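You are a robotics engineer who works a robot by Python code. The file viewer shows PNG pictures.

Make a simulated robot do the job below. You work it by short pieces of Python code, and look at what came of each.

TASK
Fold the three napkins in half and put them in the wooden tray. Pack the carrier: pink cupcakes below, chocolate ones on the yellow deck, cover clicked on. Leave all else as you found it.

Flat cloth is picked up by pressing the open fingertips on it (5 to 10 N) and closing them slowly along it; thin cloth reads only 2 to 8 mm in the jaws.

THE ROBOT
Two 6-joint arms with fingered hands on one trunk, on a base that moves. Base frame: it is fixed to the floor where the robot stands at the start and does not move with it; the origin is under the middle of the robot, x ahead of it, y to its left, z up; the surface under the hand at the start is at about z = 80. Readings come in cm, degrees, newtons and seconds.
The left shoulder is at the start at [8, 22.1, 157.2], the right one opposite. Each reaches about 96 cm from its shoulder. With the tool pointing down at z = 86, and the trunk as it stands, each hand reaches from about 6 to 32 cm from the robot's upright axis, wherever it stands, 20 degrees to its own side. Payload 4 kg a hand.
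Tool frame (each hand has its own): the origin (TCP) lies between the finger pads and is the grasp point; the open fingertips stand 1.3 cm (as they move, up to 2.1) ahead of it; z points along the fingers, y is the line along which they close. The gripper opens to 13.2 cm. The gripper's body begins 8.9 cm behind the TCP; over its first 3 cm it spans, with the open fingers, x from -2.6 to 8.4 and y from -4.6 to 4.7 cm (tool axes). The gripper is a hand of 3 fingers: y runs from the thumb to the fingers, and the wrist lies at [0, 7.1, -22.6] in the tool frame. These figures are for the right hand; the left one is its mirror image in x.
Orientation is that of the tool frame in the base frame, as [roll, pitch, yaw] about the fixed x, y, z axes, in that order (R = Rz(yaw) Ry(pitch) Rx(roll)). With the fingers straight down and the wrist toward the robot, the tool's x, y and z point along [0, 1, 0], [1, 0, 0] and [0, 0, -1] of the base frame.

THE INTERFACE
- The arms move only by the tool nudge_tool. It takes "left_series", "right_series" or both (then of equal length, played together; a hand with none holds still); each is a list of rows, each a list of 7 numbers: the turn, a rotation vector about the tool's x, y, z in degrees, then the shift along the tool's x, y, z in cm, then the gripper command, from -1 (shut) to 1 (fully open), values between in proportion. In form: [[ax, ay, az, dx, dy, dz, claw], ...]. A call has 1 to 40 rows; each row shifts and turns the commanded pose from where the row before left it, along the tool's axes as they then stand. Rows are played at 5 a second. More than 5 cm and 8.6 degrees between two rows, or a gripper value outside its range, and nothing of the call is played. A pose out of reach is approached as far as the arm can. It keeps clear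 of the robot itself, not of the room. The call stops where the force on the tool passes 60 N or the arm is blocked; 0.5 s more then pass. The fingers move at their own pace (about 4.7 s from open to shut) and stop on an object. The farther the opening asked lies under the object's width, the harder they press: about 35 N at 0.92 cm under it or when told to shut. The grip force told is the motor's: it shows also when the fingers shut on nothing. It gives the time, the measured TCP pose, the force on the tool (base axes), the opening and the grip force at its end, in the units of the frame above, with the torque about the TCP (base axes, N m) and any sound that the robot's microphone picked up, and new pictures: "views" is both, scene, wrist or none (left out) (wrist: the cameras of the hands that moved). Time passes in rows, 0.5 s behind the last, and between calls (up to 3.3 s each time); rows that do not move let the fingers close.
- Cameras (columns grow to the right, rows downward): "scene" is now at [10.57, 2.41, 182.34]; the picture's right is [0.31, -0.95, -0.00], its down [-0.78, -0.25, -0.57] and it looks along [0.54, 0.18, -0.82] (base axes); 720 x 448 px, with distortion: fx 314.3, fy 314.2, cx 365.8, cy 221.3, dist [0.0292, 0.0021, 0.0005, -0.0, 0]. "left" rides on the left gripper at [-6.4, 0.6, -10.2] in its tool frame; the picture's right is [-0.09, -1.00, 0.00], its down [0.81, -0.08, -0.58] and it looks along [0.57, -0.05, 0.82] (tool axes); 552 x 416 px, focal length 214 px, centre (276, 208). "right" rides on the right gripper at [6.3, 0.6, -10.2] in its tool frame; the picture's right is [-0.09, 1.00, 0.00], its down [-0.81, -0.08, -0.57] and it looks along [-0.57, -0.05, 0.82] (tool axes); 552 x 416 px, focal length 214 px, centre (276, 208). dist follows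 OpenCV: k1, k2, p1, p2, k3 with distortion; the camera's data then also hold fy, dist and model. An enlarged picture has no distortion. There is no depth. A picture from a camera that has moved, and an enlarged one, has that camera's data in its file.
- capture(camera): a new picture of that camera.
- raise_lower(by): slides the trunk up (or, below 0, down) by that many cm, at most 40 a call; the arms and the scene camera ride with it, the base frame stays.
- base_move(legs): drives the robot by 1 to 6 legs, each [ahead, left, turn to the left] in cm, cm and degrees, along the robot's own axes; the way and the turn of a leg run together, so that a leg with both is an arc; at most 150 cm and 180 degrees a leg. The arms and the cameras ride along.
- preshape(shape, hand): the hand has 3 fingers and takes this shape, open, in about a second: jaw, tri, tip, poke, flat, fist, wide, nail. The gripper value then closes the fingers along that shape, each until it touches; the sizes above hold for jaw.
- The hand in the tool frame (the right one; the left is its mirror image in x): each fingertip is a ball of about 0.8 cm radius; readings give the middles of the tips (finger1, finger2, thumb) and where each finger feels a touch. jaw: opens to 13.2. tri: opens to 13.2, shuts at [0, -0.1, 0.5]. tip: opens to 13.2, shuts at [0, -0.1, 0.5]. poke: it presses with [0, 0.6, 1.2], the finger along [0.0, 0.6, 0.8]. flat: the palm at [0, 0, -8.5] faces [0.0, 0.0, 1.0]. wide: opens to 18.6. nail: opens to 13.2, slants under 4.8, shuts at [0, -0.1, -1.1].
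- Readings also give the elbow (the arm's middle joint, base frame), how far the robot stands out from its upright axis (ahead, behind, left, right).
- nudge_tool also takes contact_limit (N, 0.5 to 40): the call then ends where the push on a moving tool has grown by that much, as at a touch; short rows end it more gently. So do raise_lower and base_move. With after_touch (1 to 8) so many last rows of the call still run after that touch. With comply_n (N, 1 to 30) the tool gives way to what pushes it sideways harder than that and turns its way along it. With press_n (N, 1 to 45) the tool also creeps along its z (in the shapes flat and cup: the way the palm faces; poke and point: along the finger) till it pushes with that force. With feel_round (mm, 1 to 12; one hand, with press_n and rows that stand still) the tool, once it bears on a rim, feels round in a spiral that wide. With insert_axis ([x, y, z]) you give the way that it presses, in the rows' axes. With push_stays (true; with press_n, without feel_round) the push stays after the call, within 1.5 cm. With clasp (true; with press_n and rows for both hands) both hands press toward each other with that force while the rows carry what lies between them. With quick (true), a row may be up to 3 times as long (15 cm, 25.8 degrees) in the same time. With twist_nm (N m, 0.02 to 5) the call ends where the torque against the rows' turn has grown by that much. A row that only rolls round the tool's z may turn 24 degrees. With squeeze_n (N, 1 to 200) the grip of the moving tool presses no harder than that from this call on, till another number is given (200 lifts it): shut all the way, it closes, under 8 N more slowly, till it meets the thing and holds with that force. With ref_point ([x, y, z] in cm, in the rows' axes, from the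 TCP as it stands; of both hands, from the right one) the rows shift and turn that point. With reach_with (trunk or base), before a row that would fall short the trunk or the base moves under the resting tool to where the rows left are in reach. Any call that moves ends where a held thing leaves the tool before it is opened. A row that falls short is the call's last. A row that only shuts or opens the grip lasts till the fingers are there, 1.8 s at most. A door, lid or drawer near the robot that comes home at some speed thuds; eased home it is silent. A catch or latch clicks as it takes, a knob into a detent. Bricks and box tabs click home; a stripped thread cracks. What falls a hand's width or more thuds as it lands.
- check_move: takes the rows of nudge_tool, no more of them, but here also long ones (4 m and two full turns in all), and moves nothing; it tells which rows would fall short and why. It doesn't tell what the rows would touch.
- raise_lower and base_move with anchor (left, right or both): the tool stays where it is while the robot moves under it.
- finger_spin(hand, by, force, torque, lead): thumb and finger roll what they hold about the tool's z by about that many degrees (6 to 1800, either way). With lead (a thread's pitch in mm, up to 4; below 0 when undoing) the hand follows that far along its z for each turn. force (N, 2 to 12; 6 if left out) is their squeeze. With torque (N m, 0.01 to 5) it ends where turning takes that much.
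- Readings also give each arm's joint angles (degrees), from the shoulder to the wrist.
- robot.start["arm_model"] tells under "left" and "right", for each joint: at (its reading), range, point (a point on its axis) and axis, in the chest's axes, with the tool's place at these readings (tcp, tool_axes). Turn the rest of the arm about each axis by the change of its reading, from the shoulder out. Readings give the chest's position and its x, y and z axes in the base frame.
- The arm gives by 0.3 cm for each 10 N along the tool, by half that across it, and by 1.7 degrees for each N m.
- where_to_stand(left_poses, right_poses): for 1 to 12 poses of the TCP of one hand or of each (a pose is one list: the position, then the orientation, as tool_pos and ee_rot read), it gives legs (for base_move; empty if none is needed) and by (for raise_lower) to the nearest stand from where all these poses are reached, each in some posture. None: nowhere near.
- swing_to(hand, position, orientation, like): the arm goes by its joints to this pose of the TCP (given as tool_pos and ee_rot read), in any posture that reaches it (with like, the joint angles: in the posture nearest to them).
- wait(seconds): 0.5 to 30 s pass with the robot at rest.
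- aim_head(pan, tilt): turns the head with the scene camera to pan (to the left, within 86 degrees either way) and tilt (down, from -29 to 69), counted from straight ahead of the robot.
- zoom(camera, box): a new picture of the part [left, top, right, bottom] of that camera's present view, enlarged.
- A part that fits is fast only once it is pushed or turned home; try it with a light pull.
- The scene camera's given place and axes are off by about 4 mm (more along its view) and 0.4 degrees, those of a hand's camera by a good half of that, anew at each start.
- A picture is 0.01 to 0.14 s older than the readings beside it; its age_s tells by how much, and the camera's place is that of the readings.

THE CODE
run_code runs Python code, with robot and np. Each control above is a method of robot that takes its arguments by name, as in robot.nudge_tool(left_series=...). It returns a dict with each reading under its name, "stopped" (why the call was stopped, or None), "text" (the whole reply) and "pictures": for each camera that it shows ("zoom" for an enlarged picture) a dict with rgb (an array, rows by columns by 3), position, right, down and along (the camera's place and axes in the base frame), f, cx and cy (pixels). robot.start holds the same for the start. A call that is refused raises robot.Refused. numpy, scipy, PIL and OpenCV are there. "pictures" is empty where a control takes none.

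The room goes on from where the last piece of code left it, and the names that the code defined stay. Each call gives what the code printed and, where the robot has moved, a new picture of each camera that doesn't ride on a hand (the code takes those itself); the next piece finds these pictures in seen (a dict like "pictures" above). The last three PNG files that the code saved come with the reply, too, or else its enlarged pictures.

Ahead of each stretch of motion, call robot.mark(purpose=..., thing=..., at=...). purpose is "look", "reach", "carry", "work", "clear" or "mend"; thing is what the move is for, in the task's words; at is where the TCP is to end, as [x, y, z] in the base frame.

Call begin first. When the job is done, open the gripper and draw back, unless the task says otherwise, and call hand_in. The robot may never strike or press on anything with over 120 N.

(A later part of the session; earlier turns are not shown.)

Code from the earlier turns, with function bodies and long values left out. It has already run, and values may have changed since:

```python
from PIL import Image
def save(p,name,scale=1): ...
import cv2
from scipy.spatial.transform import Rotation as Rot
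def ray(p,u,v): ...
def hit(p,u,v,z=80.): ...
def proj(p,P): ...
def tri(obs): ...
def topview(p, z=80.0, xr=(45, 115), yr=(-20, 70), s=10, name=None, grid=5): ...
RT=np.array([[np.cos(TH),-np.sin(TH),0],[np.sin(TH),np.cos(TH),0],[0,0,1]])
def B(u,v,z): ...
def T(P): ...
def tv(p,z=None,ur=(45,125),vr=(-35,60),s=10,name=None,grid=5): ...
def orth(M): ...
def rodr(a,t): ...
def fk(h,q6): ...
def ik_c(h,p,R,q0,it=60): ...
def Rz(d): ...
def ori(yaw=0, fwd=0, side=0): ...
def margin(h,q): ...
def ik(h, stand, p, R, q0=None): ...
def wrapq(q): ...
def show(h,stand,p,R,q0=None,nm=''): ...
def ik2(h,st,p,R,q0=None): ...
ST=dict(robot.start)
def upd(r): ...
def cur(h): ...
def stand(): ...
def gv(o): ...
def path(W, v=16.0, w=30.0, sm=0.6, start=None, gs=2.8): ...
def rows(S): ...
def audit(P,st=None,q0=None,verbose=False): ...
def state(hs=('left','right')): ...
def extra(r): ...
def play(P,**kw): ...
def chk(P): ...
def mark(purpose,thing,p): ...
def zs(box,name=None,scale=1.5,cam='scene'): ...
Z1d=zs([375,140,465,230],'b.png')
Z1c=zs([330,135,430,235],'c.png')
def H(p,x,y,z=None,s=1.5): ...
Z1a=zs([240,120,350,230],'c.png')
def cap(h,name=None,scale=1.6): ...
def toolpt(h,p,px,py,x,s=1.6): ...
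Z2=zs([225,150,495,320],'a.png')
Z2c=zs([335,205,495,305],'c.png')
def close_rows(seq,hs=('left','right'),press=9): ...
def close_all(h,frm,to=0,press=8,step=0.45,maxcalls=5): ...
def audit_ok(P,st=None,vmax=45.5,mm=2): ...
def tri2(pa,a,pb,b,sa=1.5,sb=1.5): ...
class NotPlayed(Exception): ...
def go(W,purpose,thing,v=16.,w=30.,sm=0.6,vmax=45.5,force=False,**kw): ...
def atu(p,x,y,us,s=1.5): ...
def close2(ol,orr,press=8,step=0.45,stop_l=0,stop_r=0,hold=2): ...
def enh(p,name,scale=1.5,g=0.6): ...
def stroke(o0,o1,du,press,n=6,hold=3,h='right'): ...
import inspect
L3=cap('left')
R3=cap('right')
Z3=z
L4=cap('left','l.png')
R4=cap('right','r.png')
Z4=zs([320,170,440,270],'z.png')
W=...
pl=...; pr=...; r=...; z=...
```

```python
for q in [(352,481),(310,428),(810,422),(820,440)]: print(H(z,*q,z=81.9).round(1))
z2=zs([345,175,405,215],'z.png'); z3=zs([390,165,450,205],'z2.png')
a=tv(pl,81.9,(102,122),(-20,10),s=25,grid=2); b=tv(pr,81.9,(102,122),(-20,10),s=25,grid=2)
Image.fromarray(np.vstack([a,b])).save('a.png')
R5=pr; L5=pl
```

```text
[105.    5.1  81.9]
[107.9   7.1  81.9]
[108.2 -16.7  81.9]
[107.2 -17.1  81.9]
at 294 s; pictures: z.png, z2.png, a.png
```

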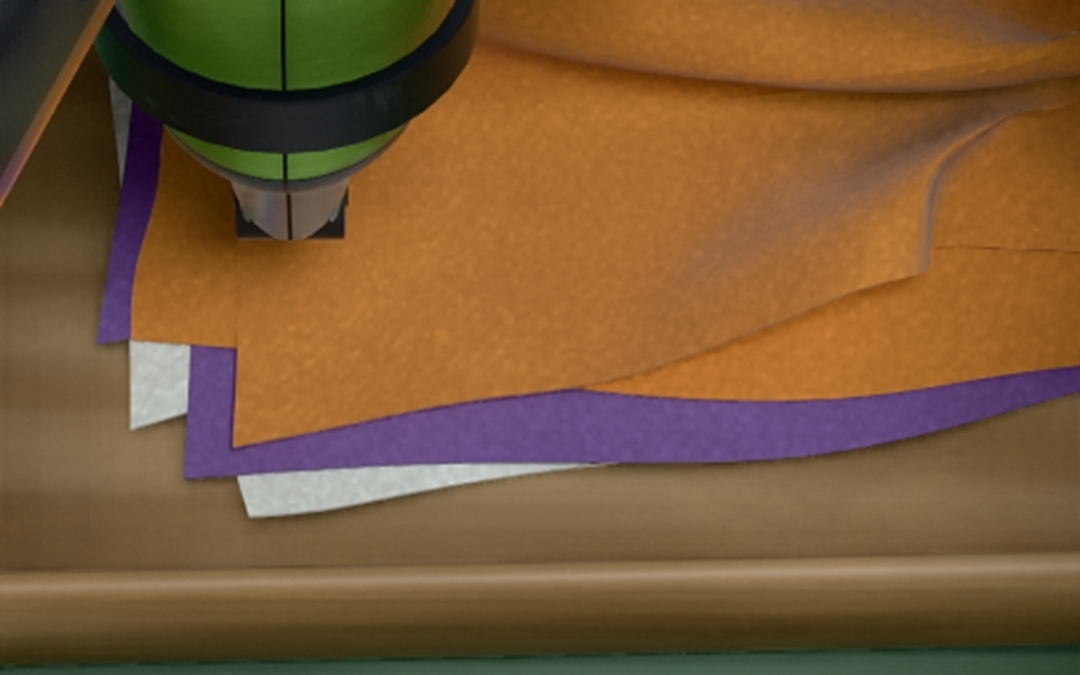

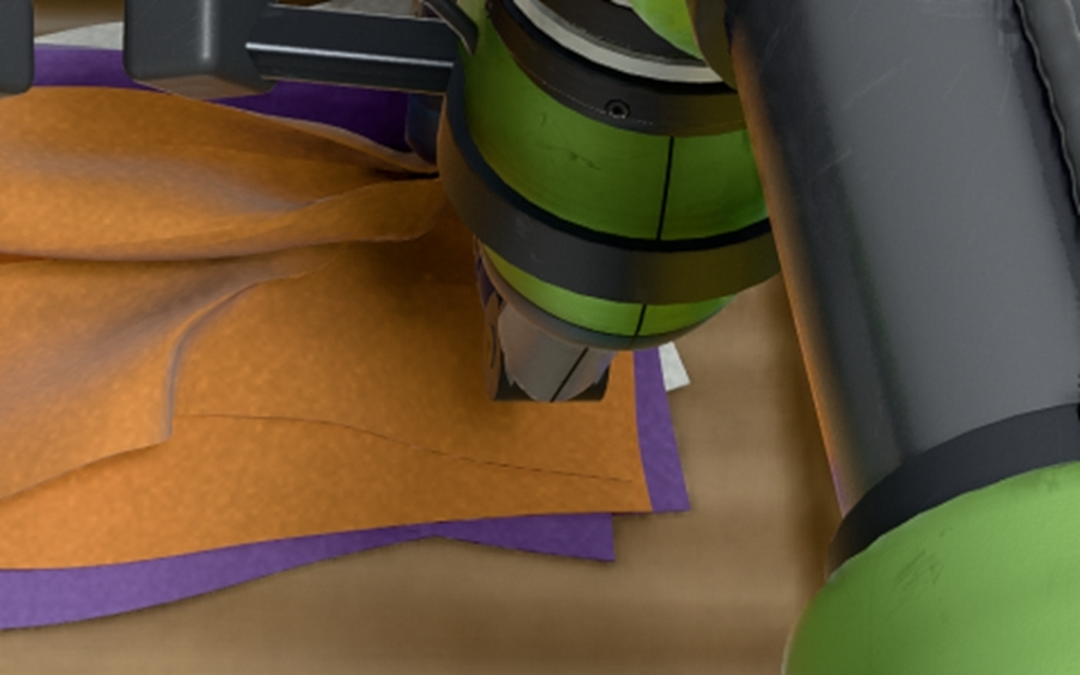

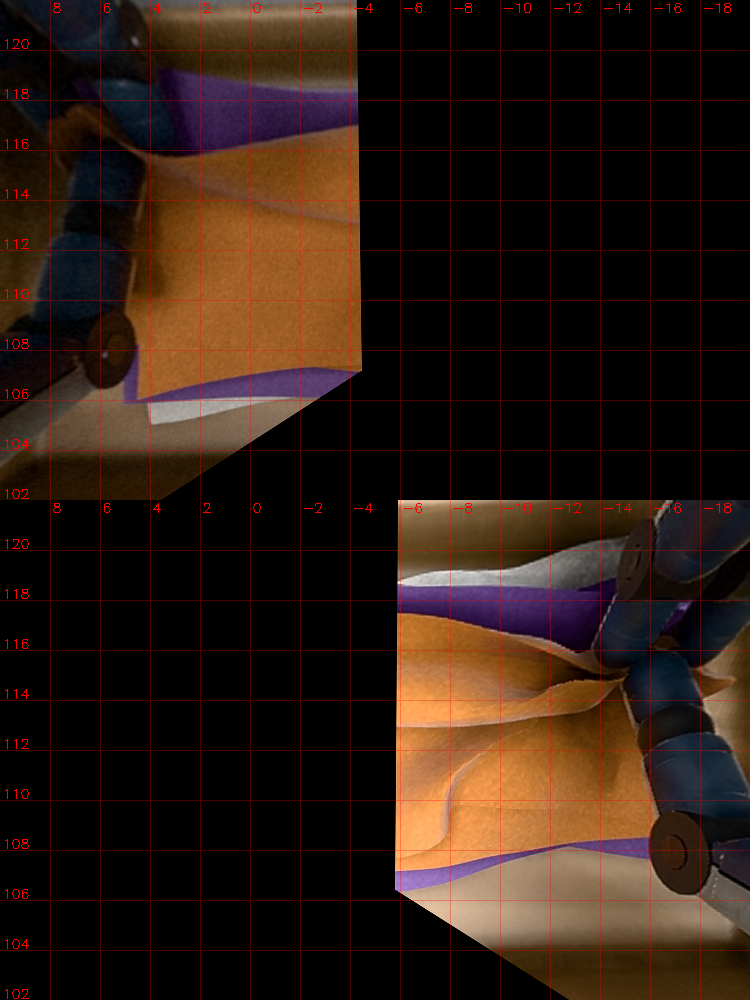

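```python
pL,RL=cur('left'); pR,RR=cur('right')
W={'left':[(pL+[0.3,0,0.4],RL,2.5,0.6),(pL+[0,0,3.9],ori(0,31),2.8,6),((107,4.5,93),ori(0,37),3.5)],
   'right':[(pR+[0.3,0,0.4],RR,2.5,0.6),(pR+[0,0,3.9],ori(0,30),2.8,6),((107,-14.4,93),ori(0,37),3.5)]}
try:
    r=go(W,'clear','orange napkin',v=10)
    pl=cap('left','l.png'); pr=cap('right','r.png'); z=zs([320,140,450,230],'z.png')
except NotPlayed: print('not played')
```

```text
left rows 15 margin (9, 'joint', 6, 'row', 14) err 0.0 arm max v 27.1 max u 117.4 elbow low 103 dq 7 q end [ -26.   13.   90.    1. -106.   26.]
right rows 15 margin (7, 'joint', 6, 'row', 13) err 0.0 arm max v -7.4 max u 117.7 elbow low 102 dq 6 q end [  -7.    6.   98.    0. -108.    8.]
  > left joints allow a turn about the tool's z of: [200.0, -130.0]
  > right joints allow a turn about the tool's z of: [150.0, -170.0]
left miss [-0.11  0.04 -0.01] deg 0.2
right miss [0.04 0.09 0.01] deg 0.2
left T [106.89   4.54  92.99] z [ 0.6 -0.  -0.8] y [0.8 0.  0.6] open 3.4 gf 0.0 F [ 0.4 -0.5 -0.6] q [ -26.   12.   91.    2. -106.   26.]
right T [107.04 -14.31  93.01] z [ 0.6 -0.  -0.8] y [ 0.8 -0.   0.6] open 3.35 gf 0.0 F [ 0.9 -0.9  0. ] q [  -8.    6.   99.    0. -108.    8.]
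stand [ 49.64   2.31   0.2  146.87] t 297.8 stopped None
at 298 s; pictures: scene, l.png, r.png, z.png
```

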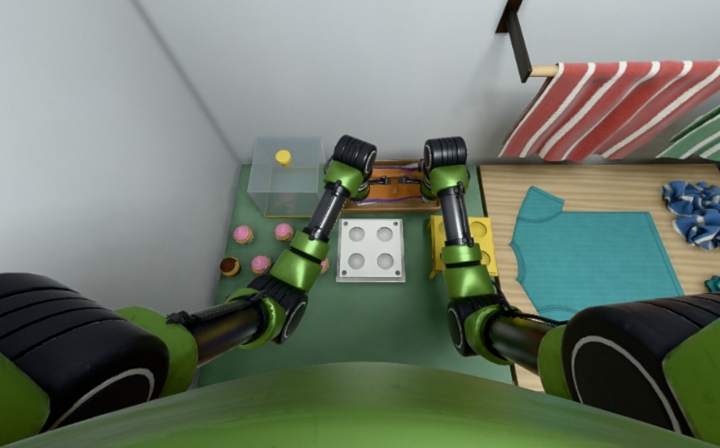

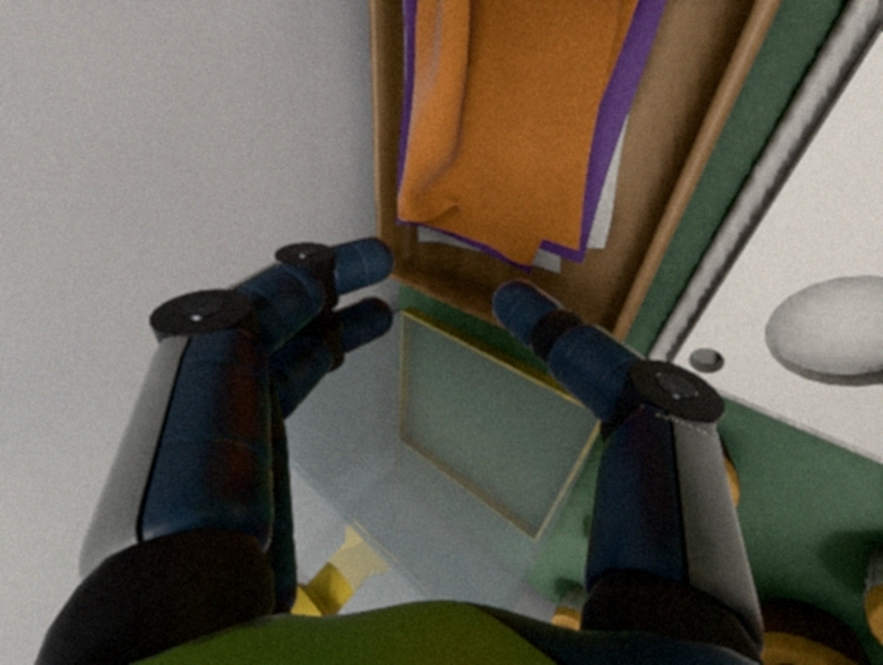

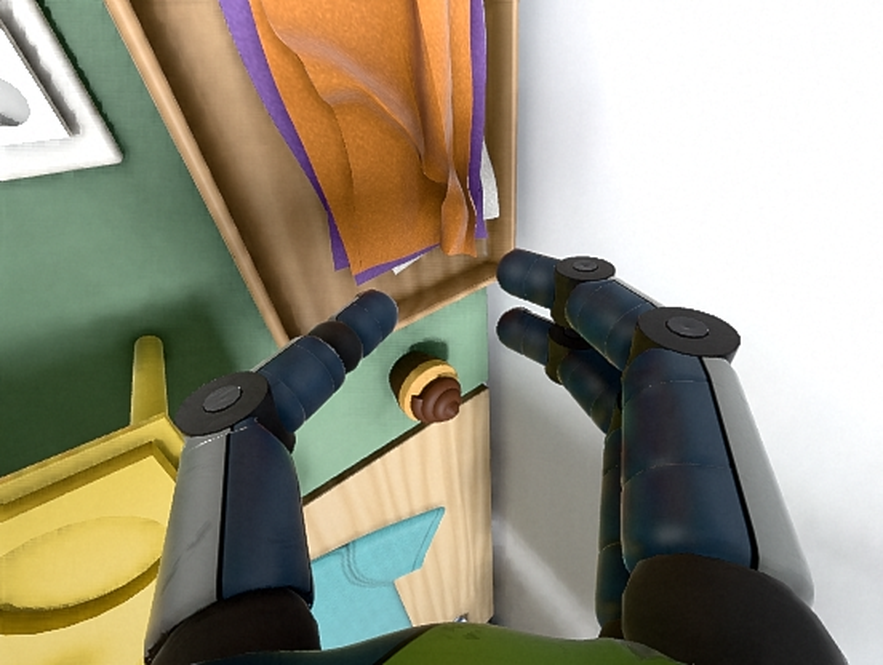

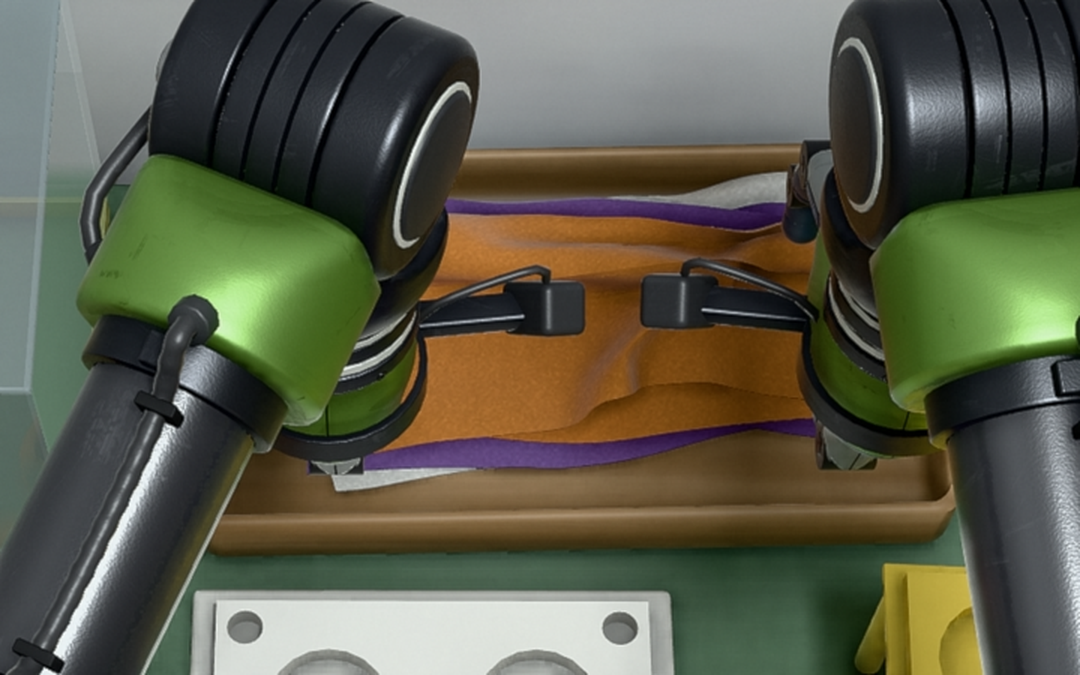

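```python
L6=pl;R6=pr
zl=zs([220,0,430,190],'zl.png',cam='left'); zr=zs([120,0,340,190],'zr.png',cam='right')
a=tv(zl,82.2,(102,122),(-20,10),s=25,grid=2); b=tv(zr,82.2,(102,122),(-20,10),s=25,grid=2); c=tv(z,82.2,(102,122),(-20,10),s=25,grid=2)
Image.fromarray(np.vstack([np.maximum(a,b),c])).save('a.png')
```

```text
at 298 s; pictures: zl.png, zr.png, a.png
```

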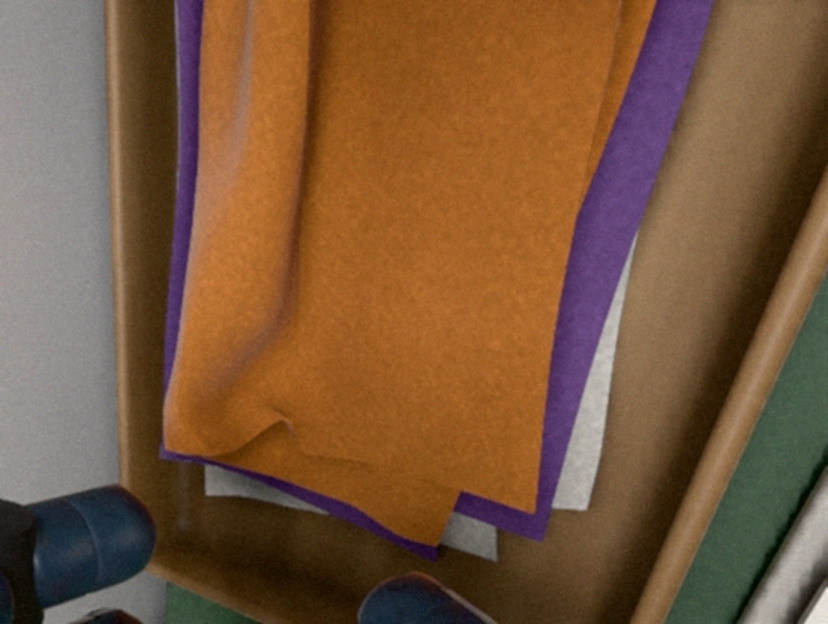

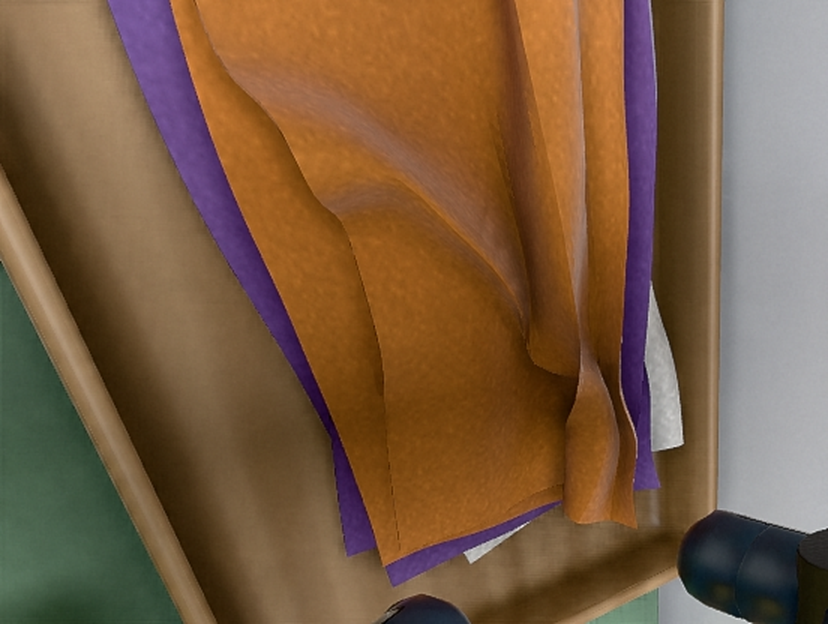

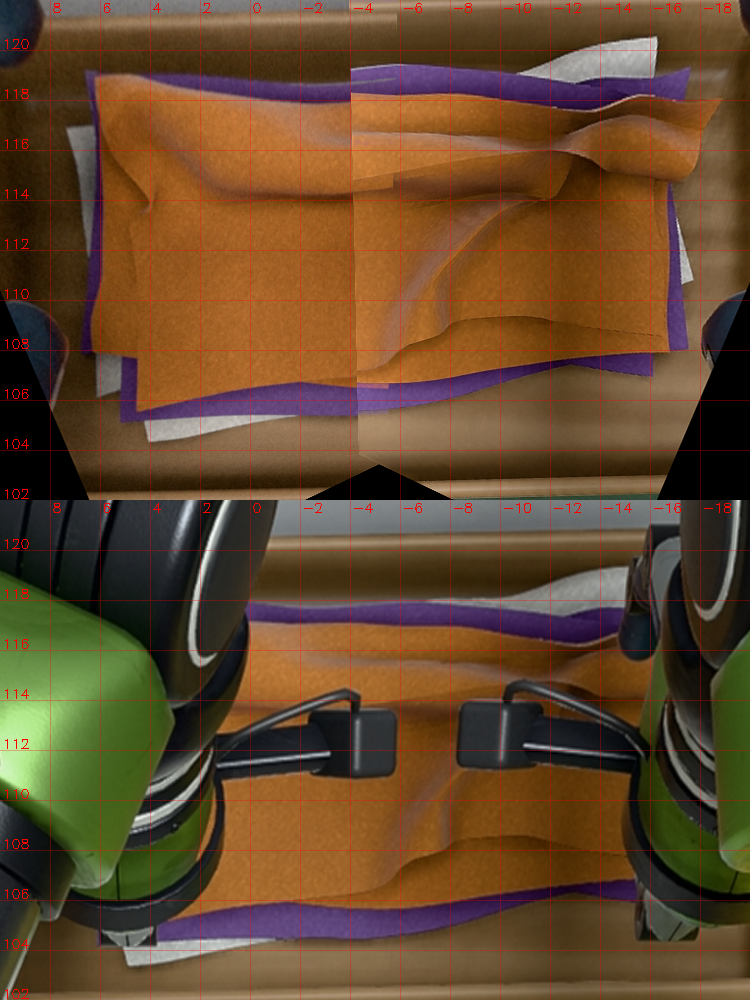

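```python
Z6=zs([315,205,430,295],'z.png'); Z6c=zs([205,205,335,290],'z2.png'); save(Z2,'z3.png',1.5)
print(T(Z2['position']),T(Z2c['position']),T(Z6['position']))
```

```text
[ 58.71   2.97 181.1 ] [ 58.71   2.97 181.1 ] [ 58.68   2.31 170.75]
at 298 s; pictures: z.png, z2.png, z3.png
```

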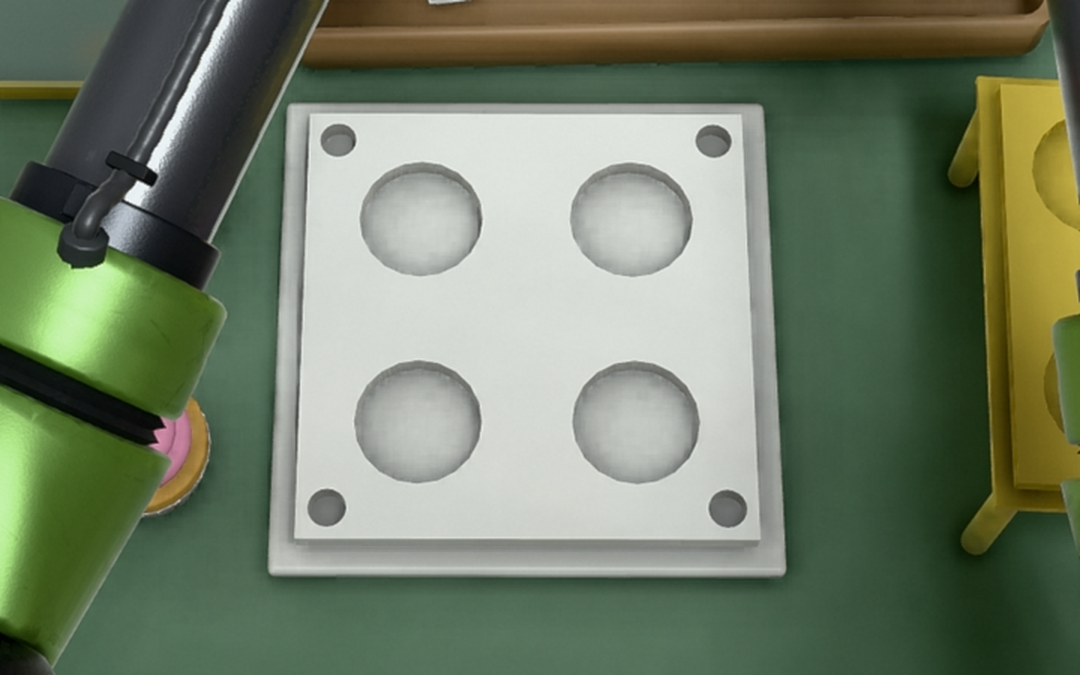

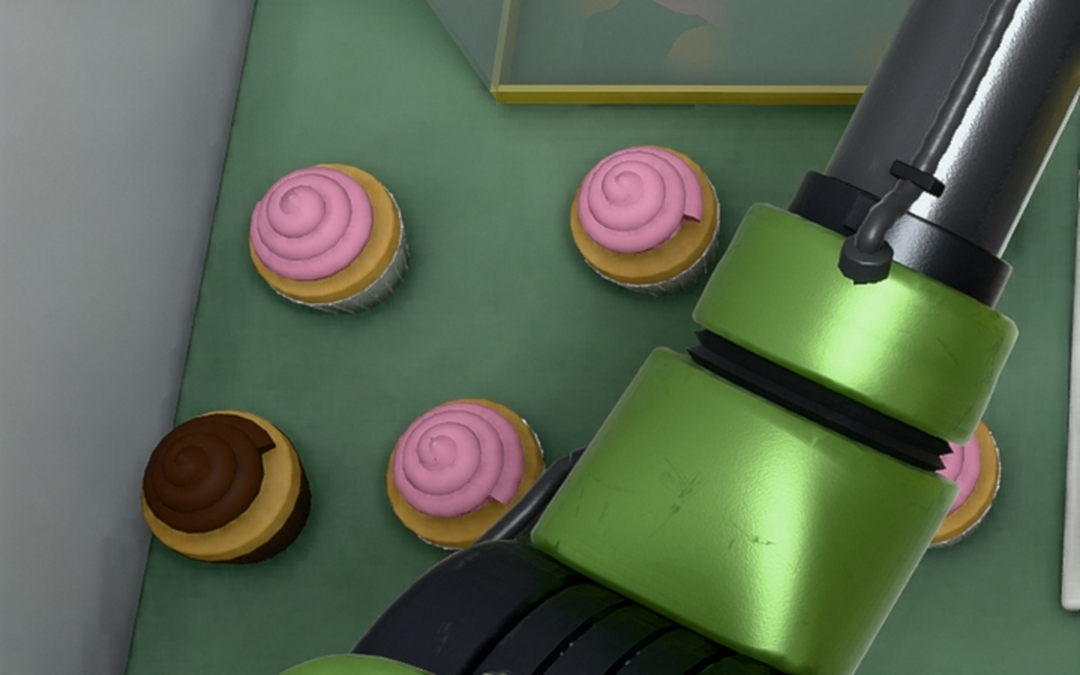

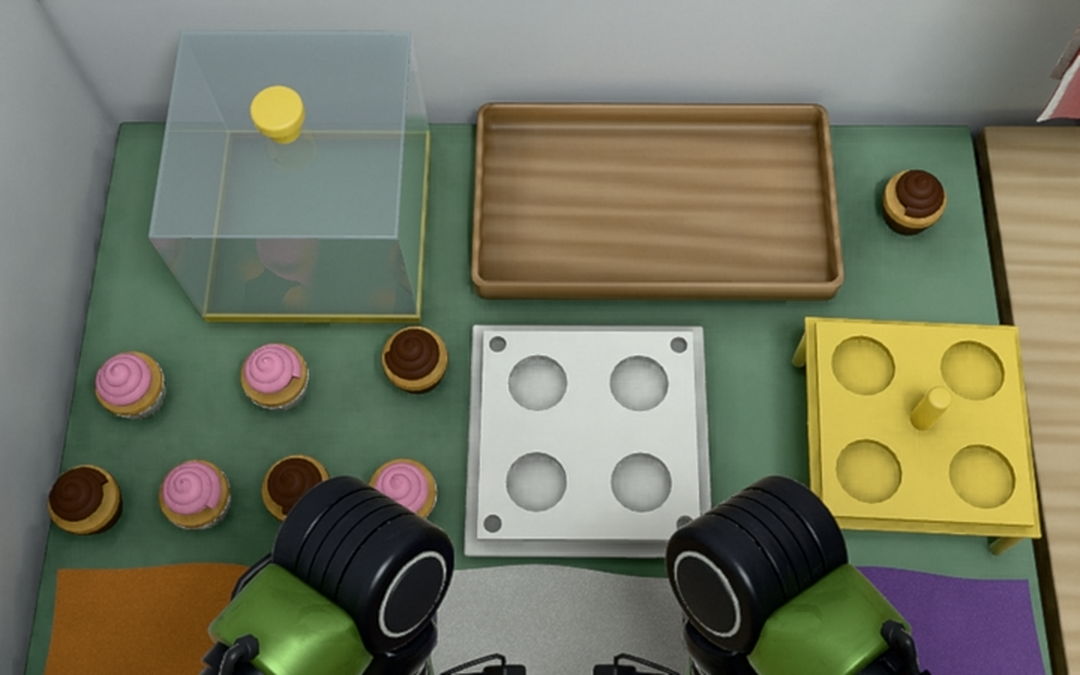

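```python
def triN(obs):
    X,e=tri([(p,x/s,y/s) for p,x,y,s in obs]); return T(X).round(2),np.round(e,2)
print('FL hand',triN([(L3,639,259,1.6),(L4,594,294,1.6),(L6,706,360,1.6)]))
print('FL all',triN([(L3,639,259,1.6),(L4,594,294,1.6),(L6,706,360,1.6),(Z6,338,140,1.5)]))
print('FR hand',triN([(R3,192,132,1.6),(R4,228,130,1.6)]))
print('FR all',triN([(R3,192,132,1.6),(R4,228,130,1.6),(Z6,713,141,1.5)]))
for zz in (81.5,82,82.5):
    print(zz,'scene holes',[H(Z6,*q,z=zz)[:2].round(2) for q in [(338,140),(713,141),(326,507),(727,508)]])
    print('  wells',[H(Z6,*q,z=zz)[:2].round(2) for q in [(421,218),(631,219),(418,421),(635,422)]])
    print('  top',[H(Z6,*q,z=zz)[:2].round(2) for q in [(310,113),(741,114),(295,539),(760,540)]])
    print('  L',[H(p,*q,z=zz,s=1.6)[:2].round(2) for p,q in [(L3,(639,259)),(L4,(594,294)),(L6,(706,360))]],'R',[H(p,*q,z=zz,s=1.6)[:2].round(2) for p,q in [(R3,(192,132)),(R4,(228,130))]])
for n in ['Z1','Z1c','Z1d','Z1a']: print(n,T(globals()[n]['position']).round(1),globals()[n]['f'])
save(Z1c,'a.png',1.5); save(Z1d,'b.png',1.5); save(Z1a,'c.png',1.5)
```

```text
FL hand (array([97.74,  8.08, 81.83]), array([0.05, 0.03, 0.06]))
FL all (array([97.76,  8.47, 81.  ]), array([0.18, 0.19, 0.16, 0.19]))
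FR hand (array([98.02, -6.8 , 81.35]), array([0.02, 0.02]))
FR all (array([98.35, -6.91, 79.49]), array([0.11, 0.13, 0.19]))
81.5 scene holes [array([97.43,  8.59]), array([97.38, -6.87]), array([82.  ,  8.65]), array([81.95, -6.82])]
  wells [array([93.98,  5.13]), array([93.93, -3.41]), array([85.43,  5.14]), array([85.39, -3.36])]
  top [array([98.65,  9.78]), array([98.6 , -8.08]), array([80.74,  9.81]), array([80.7 , -8.03])]
  L [array([97.74,  8.15]), array([97.83,  8.2 ]), array([97.7,  8.3])] R [array([98.  , -6.78]), array([97.98, -6.81])]
82 scene holes [array([97.21,  8.55]), array([97.17, -6.82]), array([81.87,  8.62]), array([81.82, -6.77])]
  wells [array([93.78,  5.11]), array([93.73, -3.38]), array([85.28,  5.13]), array([85.24, -3.32])]
  top [array([98.43,  9.74]), array([98.38, -8.02]), array([80.62,  9.76]), array([80.58, -7.97])]
  L [array([97.66,  7.99]), array([97.71,  7.98]), array([97.79,  8.05])] R [array([97.92, -6.77]), array([97.87, -6.8 ])]
82.5 scene holes [array([97.  ,  8.52]), array([96.95, -6.77]), array([81.74,  8.58]), array([81.69, -6.72])]
  wells [array([93.58,  5.09]), array([93.53, -3.34]), array([85.13,  5.11]), array([85.09, -3.29])]
  top [array([98.2,  9.7]), array([98.15, -7.96]), array([80.5 ,  9.72]), array([80.45, -7.92])]
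  L [array([97.58,  7.84]), array([97.6 ,  7.76]), array([97.87,  7.79])] R [array([97.83, -6.76]), array([97.75, -6.79])]
Z1 [ 10.2  -0.9 182.4] 746.2
Z1c [ 10.2  -0.9 182.4] 1416.1
Z1d [ 10.2  -0.9 182.4] 1573.2
Z1a [ 10.2  -0.9 182.4] 1288.4
at 298 s; pictures: a.png, b.png, c.png
```

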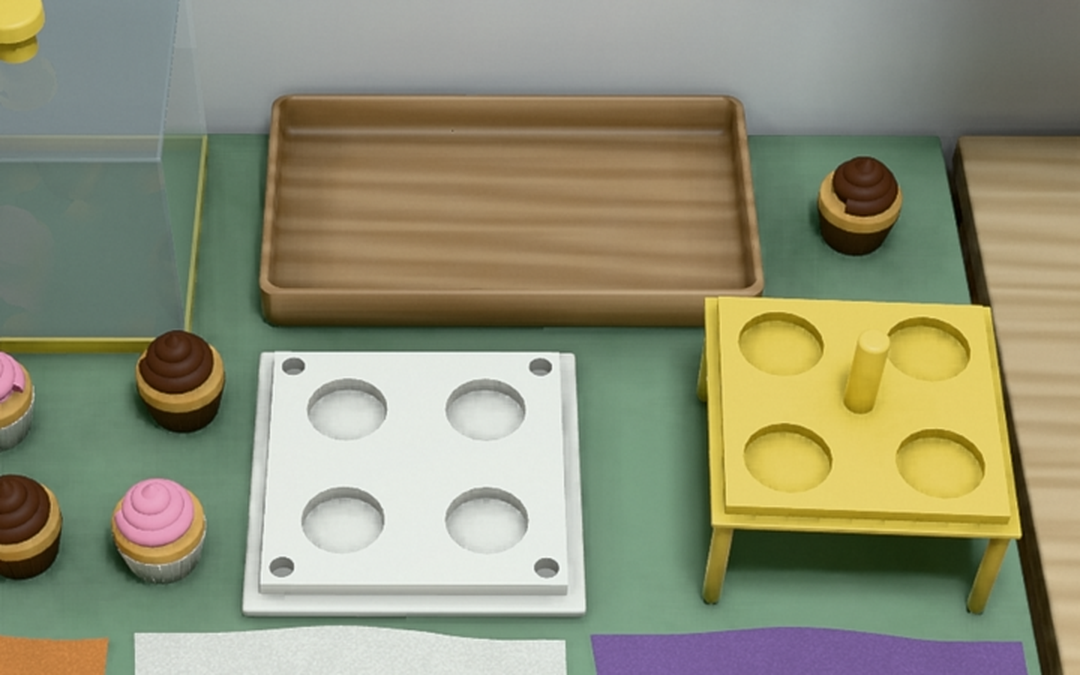

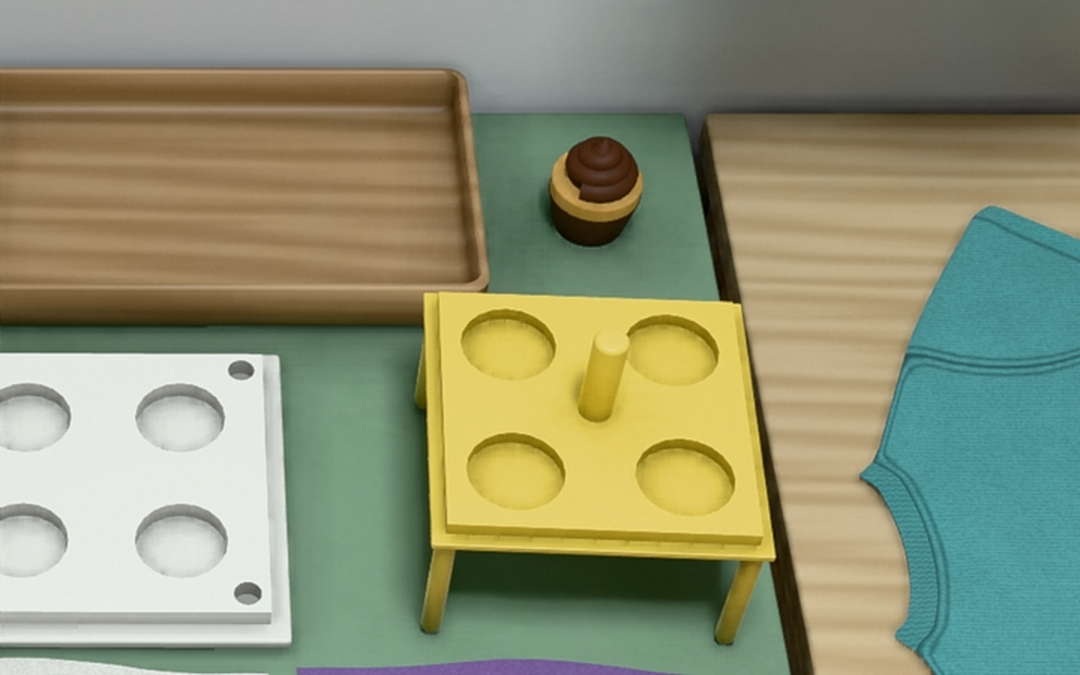

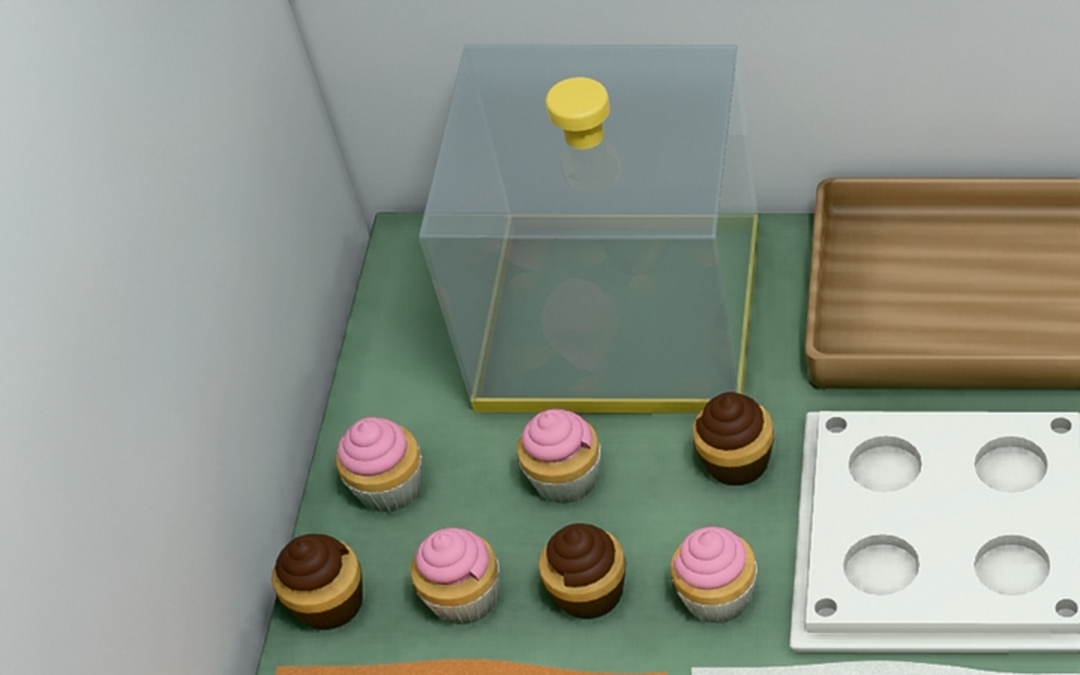

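```python
def draw(p,name,pts=(),lines=(),circles=(),s=1.5):
    im=cv2.resize(p['rgb'],None,fx=s,fy=s,interpolation=cv2.INTER_CUBIC)
    f=lambda X:(proj(p,np.array(X,float)@RT.T)+0.5)*s-0.5
    for X in pts: q=f(X); cv2.drawMarker(im,(int(round(q[0])),int(round(q[1]))),(255,0,0),cv2.MARKER_CROSS,9,1)
    for L in lines:
        q=f(np.array(L)); cv2.polylines(im,[np.round(q*16).astype(np.int32)],False,(255,0,0),1,cv2.LINE_AA,4)
    if name: Image.fromarray(im).save(name)
    return im
def circ(c,r,n=(0,0,1),N=48):
    n=np.array(n,float); n/=np.linalg.norm(n); a=np.cross(n,[1,0.01,0.02]); a/=np.linalg.norm(a); b=np.cross(n,a)
    t=np.linspace(0,2*np.pi,N+1); return np.array(c)+r*(np.outer(np.cos(t),a)+np.outer(np.sin(t),b))
def tipsT(h):
    p,R=cur(h); return [p+R@np.array(t) for t in ST[h+'_fingertips']]
CAL={}
for h in ('left','right'):
    zz=zs([190,120,400,260],None,cam=h); CAL[h]=(zz,tipsT(h),cur(h),ST[h+'_fingertips'])
    C=T(zz['position'])
    draw(zz,h+'.png',pts=tipsT(h),lines=[circ(t,0.8,t-C) for t in tipsT(h)],s=1.8)
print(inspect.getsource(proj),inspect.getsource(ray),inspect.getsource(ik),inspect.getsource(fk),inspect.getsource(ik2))
```

```text
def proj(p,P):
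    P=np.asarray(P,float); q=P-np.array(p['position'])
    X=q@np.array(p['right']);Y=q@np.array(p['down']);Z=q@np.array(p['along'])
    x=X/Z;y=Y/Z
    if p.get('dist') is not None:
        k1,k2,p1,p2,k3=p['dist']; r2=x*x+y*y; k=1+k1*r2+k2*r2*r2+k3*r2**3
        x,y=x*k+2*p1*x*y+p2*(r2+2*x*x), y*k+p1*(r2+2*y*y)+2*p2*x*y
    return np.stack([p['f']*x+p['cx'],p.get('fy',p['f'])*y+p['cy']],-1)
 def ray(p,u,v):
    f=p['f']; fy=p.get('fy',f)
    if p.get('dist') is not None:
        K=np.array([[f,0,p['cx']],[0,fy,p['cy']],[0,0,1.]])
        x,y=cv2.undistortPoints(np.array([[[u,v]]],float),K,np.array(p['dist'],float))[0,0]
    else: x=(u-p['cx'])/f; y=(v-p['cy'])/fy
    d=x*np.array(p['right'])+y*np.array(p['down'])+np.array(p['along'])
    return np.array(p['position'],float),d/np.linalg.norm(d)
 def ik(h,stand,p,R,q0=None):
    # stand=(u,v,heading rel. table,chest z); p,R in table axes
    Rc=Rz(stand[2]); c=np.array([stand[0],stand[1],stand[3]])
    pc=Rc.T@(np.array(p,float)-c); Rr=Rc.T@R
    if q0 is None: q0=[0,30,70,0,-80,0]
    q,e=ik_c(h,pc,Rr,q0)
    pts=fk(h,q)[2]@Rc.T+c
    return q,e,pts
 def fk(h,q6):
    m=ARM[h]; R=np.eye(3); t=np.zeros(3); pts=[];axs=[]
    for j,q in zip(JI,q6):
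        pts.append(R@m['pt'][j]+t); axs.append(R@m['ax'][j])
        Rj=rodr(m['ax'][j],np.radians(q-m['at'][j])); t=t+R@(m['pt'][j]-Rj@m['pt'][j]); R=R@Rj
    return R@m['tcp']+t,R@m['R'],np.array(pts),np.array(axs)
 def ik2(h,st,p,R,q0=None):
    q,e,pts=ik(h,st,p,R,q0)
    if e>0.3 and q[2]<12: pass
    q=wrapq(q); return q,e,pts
at 298 s; pictures: left.png, right.png
```

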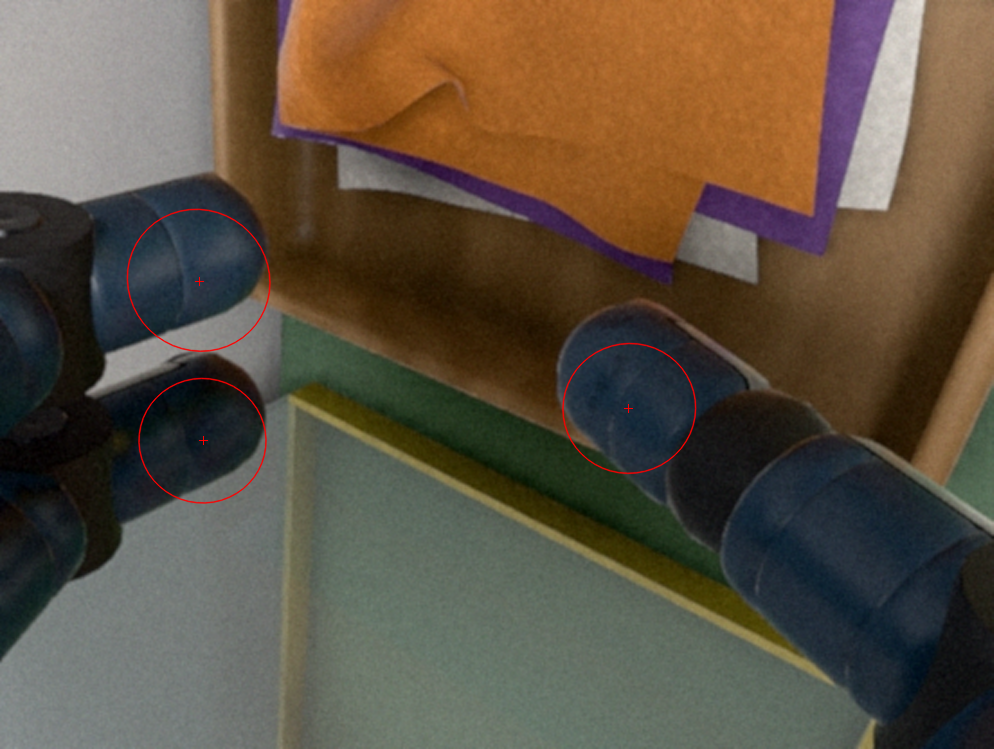

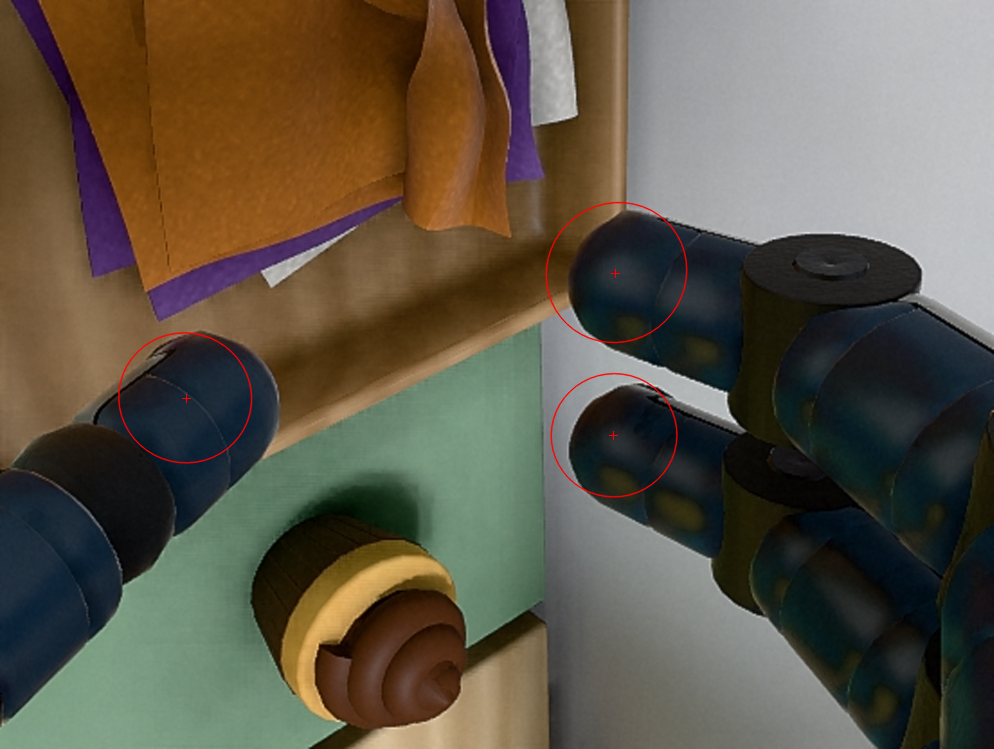

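```python
from scipy.optimize import least_squares
def corr(p,c):
    M=np.array([p['right'],p['down'],p['along']]).T
    q=dict(p); q['position']=np.array(p['position'])+M@c[:3]
    M2=M@Rot.from_rotvec(np.radians(c[3:6])).as_matrix(); q['right'],q['down'],q['along']=M2.T
    return q
def shiftp(p,b):
    q=dict(p); Rb=Rz(b[2]); c=np.array(p['position']); q['position']=c+np.array([b[0],b[1],0])
    for k in('right','down','along'): q[k]=Rb@np.array(p[k])
    return q
def tipfix(h):
    p,R=CAL[h][2]; t=np.array(CAL[h][3],float); t[0,0]=np.sign(t[0,0])*1.2; t[1,0]=np.sign(t[1,0])*1.2; t[2,0]=0
    return [p+R@x for x in t]
OBS=[]  # (cam, pic, scale, name or point, x,y, sigma px(scaled), group)
for X,q in zip(tipfix('left'),[(197,243),(203,415),(628,368)]): OBS.append(('left',CAL['left'][0],1.8,X,*q,5,0))
for X,q in zip(tipfix('right'),[(638,280),(631,446),(211,401)]): OBS.append(('right',CAL['right'][0],1.8,X,*q,5,0))
def add(cam,p,s,d,g=0,sg=1.3):
    for k,q in d.items(): OBS.append((cam,p,s,k,*q,sg,g))
add('left',L3,1.6,{'FL':(639,259),'wFL':(719,224.5)}); add('left',L4,1.6,{'FL':(594,294)}); add('left',L6,1.6,{'FL':(706,360)})
add('right',R3,1.6,{'FR':(192,132)}); add('right',R4,1.6,{'FR':(228,130)})
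add('scene',Z6,1.5,{'FL':(338,140),'FR':(713,141),'NL':(326,507),'NR':(727,508),'wFL':(421,218),'wFR':(631,219),'wNL':(418,421),'wNR':(635,422)})
add('scene',Z3,1.5,{'FR':(629,435),'wFL':(388,500),'wFR':(561,501)}); add('scene',Z4,1.5,{'FR':(645,361),'wFR':(571,432),'wNL':(380,613),'wNR':(576,613)})
add('scene',Z1c,1.5,{'FL':(293,366),'FR':(540,367),'NL':(282,567),'NR':(546,568),'wFL':(347,409),'wFR':(485,409),'wNL':(343,519),'wNR':(487,520)},1)
add('scene',Z2,1.5,{'FL':(497,344),'FR':(678,345),'NL':(492,523),'wFL':(538,382),'wFR':(639,383),'wNL':(536,481),'wNR':(641,482)},2)
CI={'scene':0,'left':1,'right':2}
def model(x):
    cu,cv,cz,yw,a,b=x[24:30]; R=Rz(yw); D={}
    for k,s in {'FL':(1,1),'FR':(1,-1),'NL':(-1,1),'NR':(-1,-1)}.items():
        D[k]=np.array([cu,cv,cz])+R@np.array([s[0]*a,s[1]*a,0]); D['w'+k]=np.array([cu,cv,cz])+R@np.array([s[0]*b,s[1]*b,0])
    return D
def res(x):
    D=model(x); r=[]
    for cam,p,s,k,px,py,sg,g in OBS:
        q=corr(p,x[6*CI[cam]:6*CI[cam]+6])
        if g: q=shiftp(q,x[15+3*g:18+3*g])
        X=D[k] if isinstance(k,str) else k
        r+=list((proj(q,B(*X))*s-[px+0.5,py+0.5])/sg)
    r+=list(x[:6]/[.35,.35,.6,.35,.35,.35])+list(x[6:12]/0.25)+list(x[12:18]/0.25)+list(x[18:24]/[.2,.2,.1,.2,.2,.1])
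    return np.array(r)
x0=np.r_[np.zeros(24),90,0.7,81.8,0,7.7,4.25]
S=least_squares(res,x0); x=S.x; sd=np.sqrt(np.diag(np.linalg.inv(S.jac.T@S.jac)))
print(x.round(2).reshape(-1,6)); print(sd.round(2).reshape(-1,6)); print(np.abs(S.fun).max(), (S.fun**2).sum(), len(S.fun))
for o,r in zip(OBS,S.fun[:2*len(OBS)].reshape(-1,2)):
    if np.abs(r).max()>1: print(o[0],o[3],r.round(1))
CC={k:x[6*i:6*i+6] for k,i in CI.items()}; XB=x.copy()
```

```text
[[ 0.01 -0.07  0.12  0.18 -0.04 -0.15]
 [ 0.06  0.31  0.15 -0.34 -0.35  0.08]
 [-0.27 -0.09  0.   -0.09 -0.01 -0.28]
 [-0.01  0.03  0.    0.02  0.01  0.01]
 [89.94  0.9  81.84 -0.02  7.7   4.24]]
[[0.23 0.21 0.42 0.12 0.13 0.25]
 [0.06 0.06 0.11 0.22 0.21 0.2 ]
 [0.06 0.06 0.12 0.23 0.22 0.21]
 [0.13 0.13 0.08 0.05 0.07 0.09]
 [0.08 0.08 0.17 0.25 0.04 0.02]]
2.0630813201236062 26.7565036404391 108
right [105.07 -14.31  91.09] [-0.6  1. ]
left wFL [-2.1  1.3]
left FL [ 1.  -0.4]
at 298 s; pictures: none, as the robot has not moved
```

```python
def cc(p,cam='scene',g=0):
    q=corr(p,CC[cam])
    return shiftp(q,XB[15+3*g:18+3*g]) if g else q
z1a=cc(Z1a,g=1); z2=cc(Z2,g=2); z2c=cc(Z2c,g=2); z6c=cc(Z6c); z1d=cc(Z1d,g=1); z1c=cc(Z1c,g=1)
print(triN([(z1a,366,429,1.5),(z2,119,371,1.5),(z6c,297,203,1.5)]))
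print(triN([(z1a,550,419,1.5),(z2,267,363,1.5),(z6c,623,184,1.5)]))
print(triN([(z1a,444,539,1.5),(z2,186,484,1.5),(z6c,436,448,1.5)]))
save(Z2c,'a.png',1.5)
def crop(p,box,name,k):
    im=p['rgb'][box[1]:box[3],box[0]:box[2]]; q=dict(p); q['rgb']=cv2.resize(im,None,fx=k,fy=k,interpolation=cv2.INTER_CUBIC)
    q['f']=p['f']*k; q['fy']=p.get('fy',p['f'])*k; q['cx']=(p['cx']-box[0])*k; q['cy']=(p['cy']-box[1])*k
    if name: Image.fromarray(q['rgb']).save(name)
    return q
c1=crop(z1a,(170,250,530,430),'b.png',3)
c5=crop(cc(R5,'right'),(190,260,330,380),'c.png',6)
```

```text
(array([93.56, 38.97, 86.02]), array([0.07, 0.08, 0.01]))
(array([94.18, 26.98, 86.37]), array([0.01, 0.05, 0.05]))
(array([84.13, 32.27, 86.51]), array([0.03, 0.13, 0.11]))
at 298 s; pictures: a.png, b.png, c.png
```

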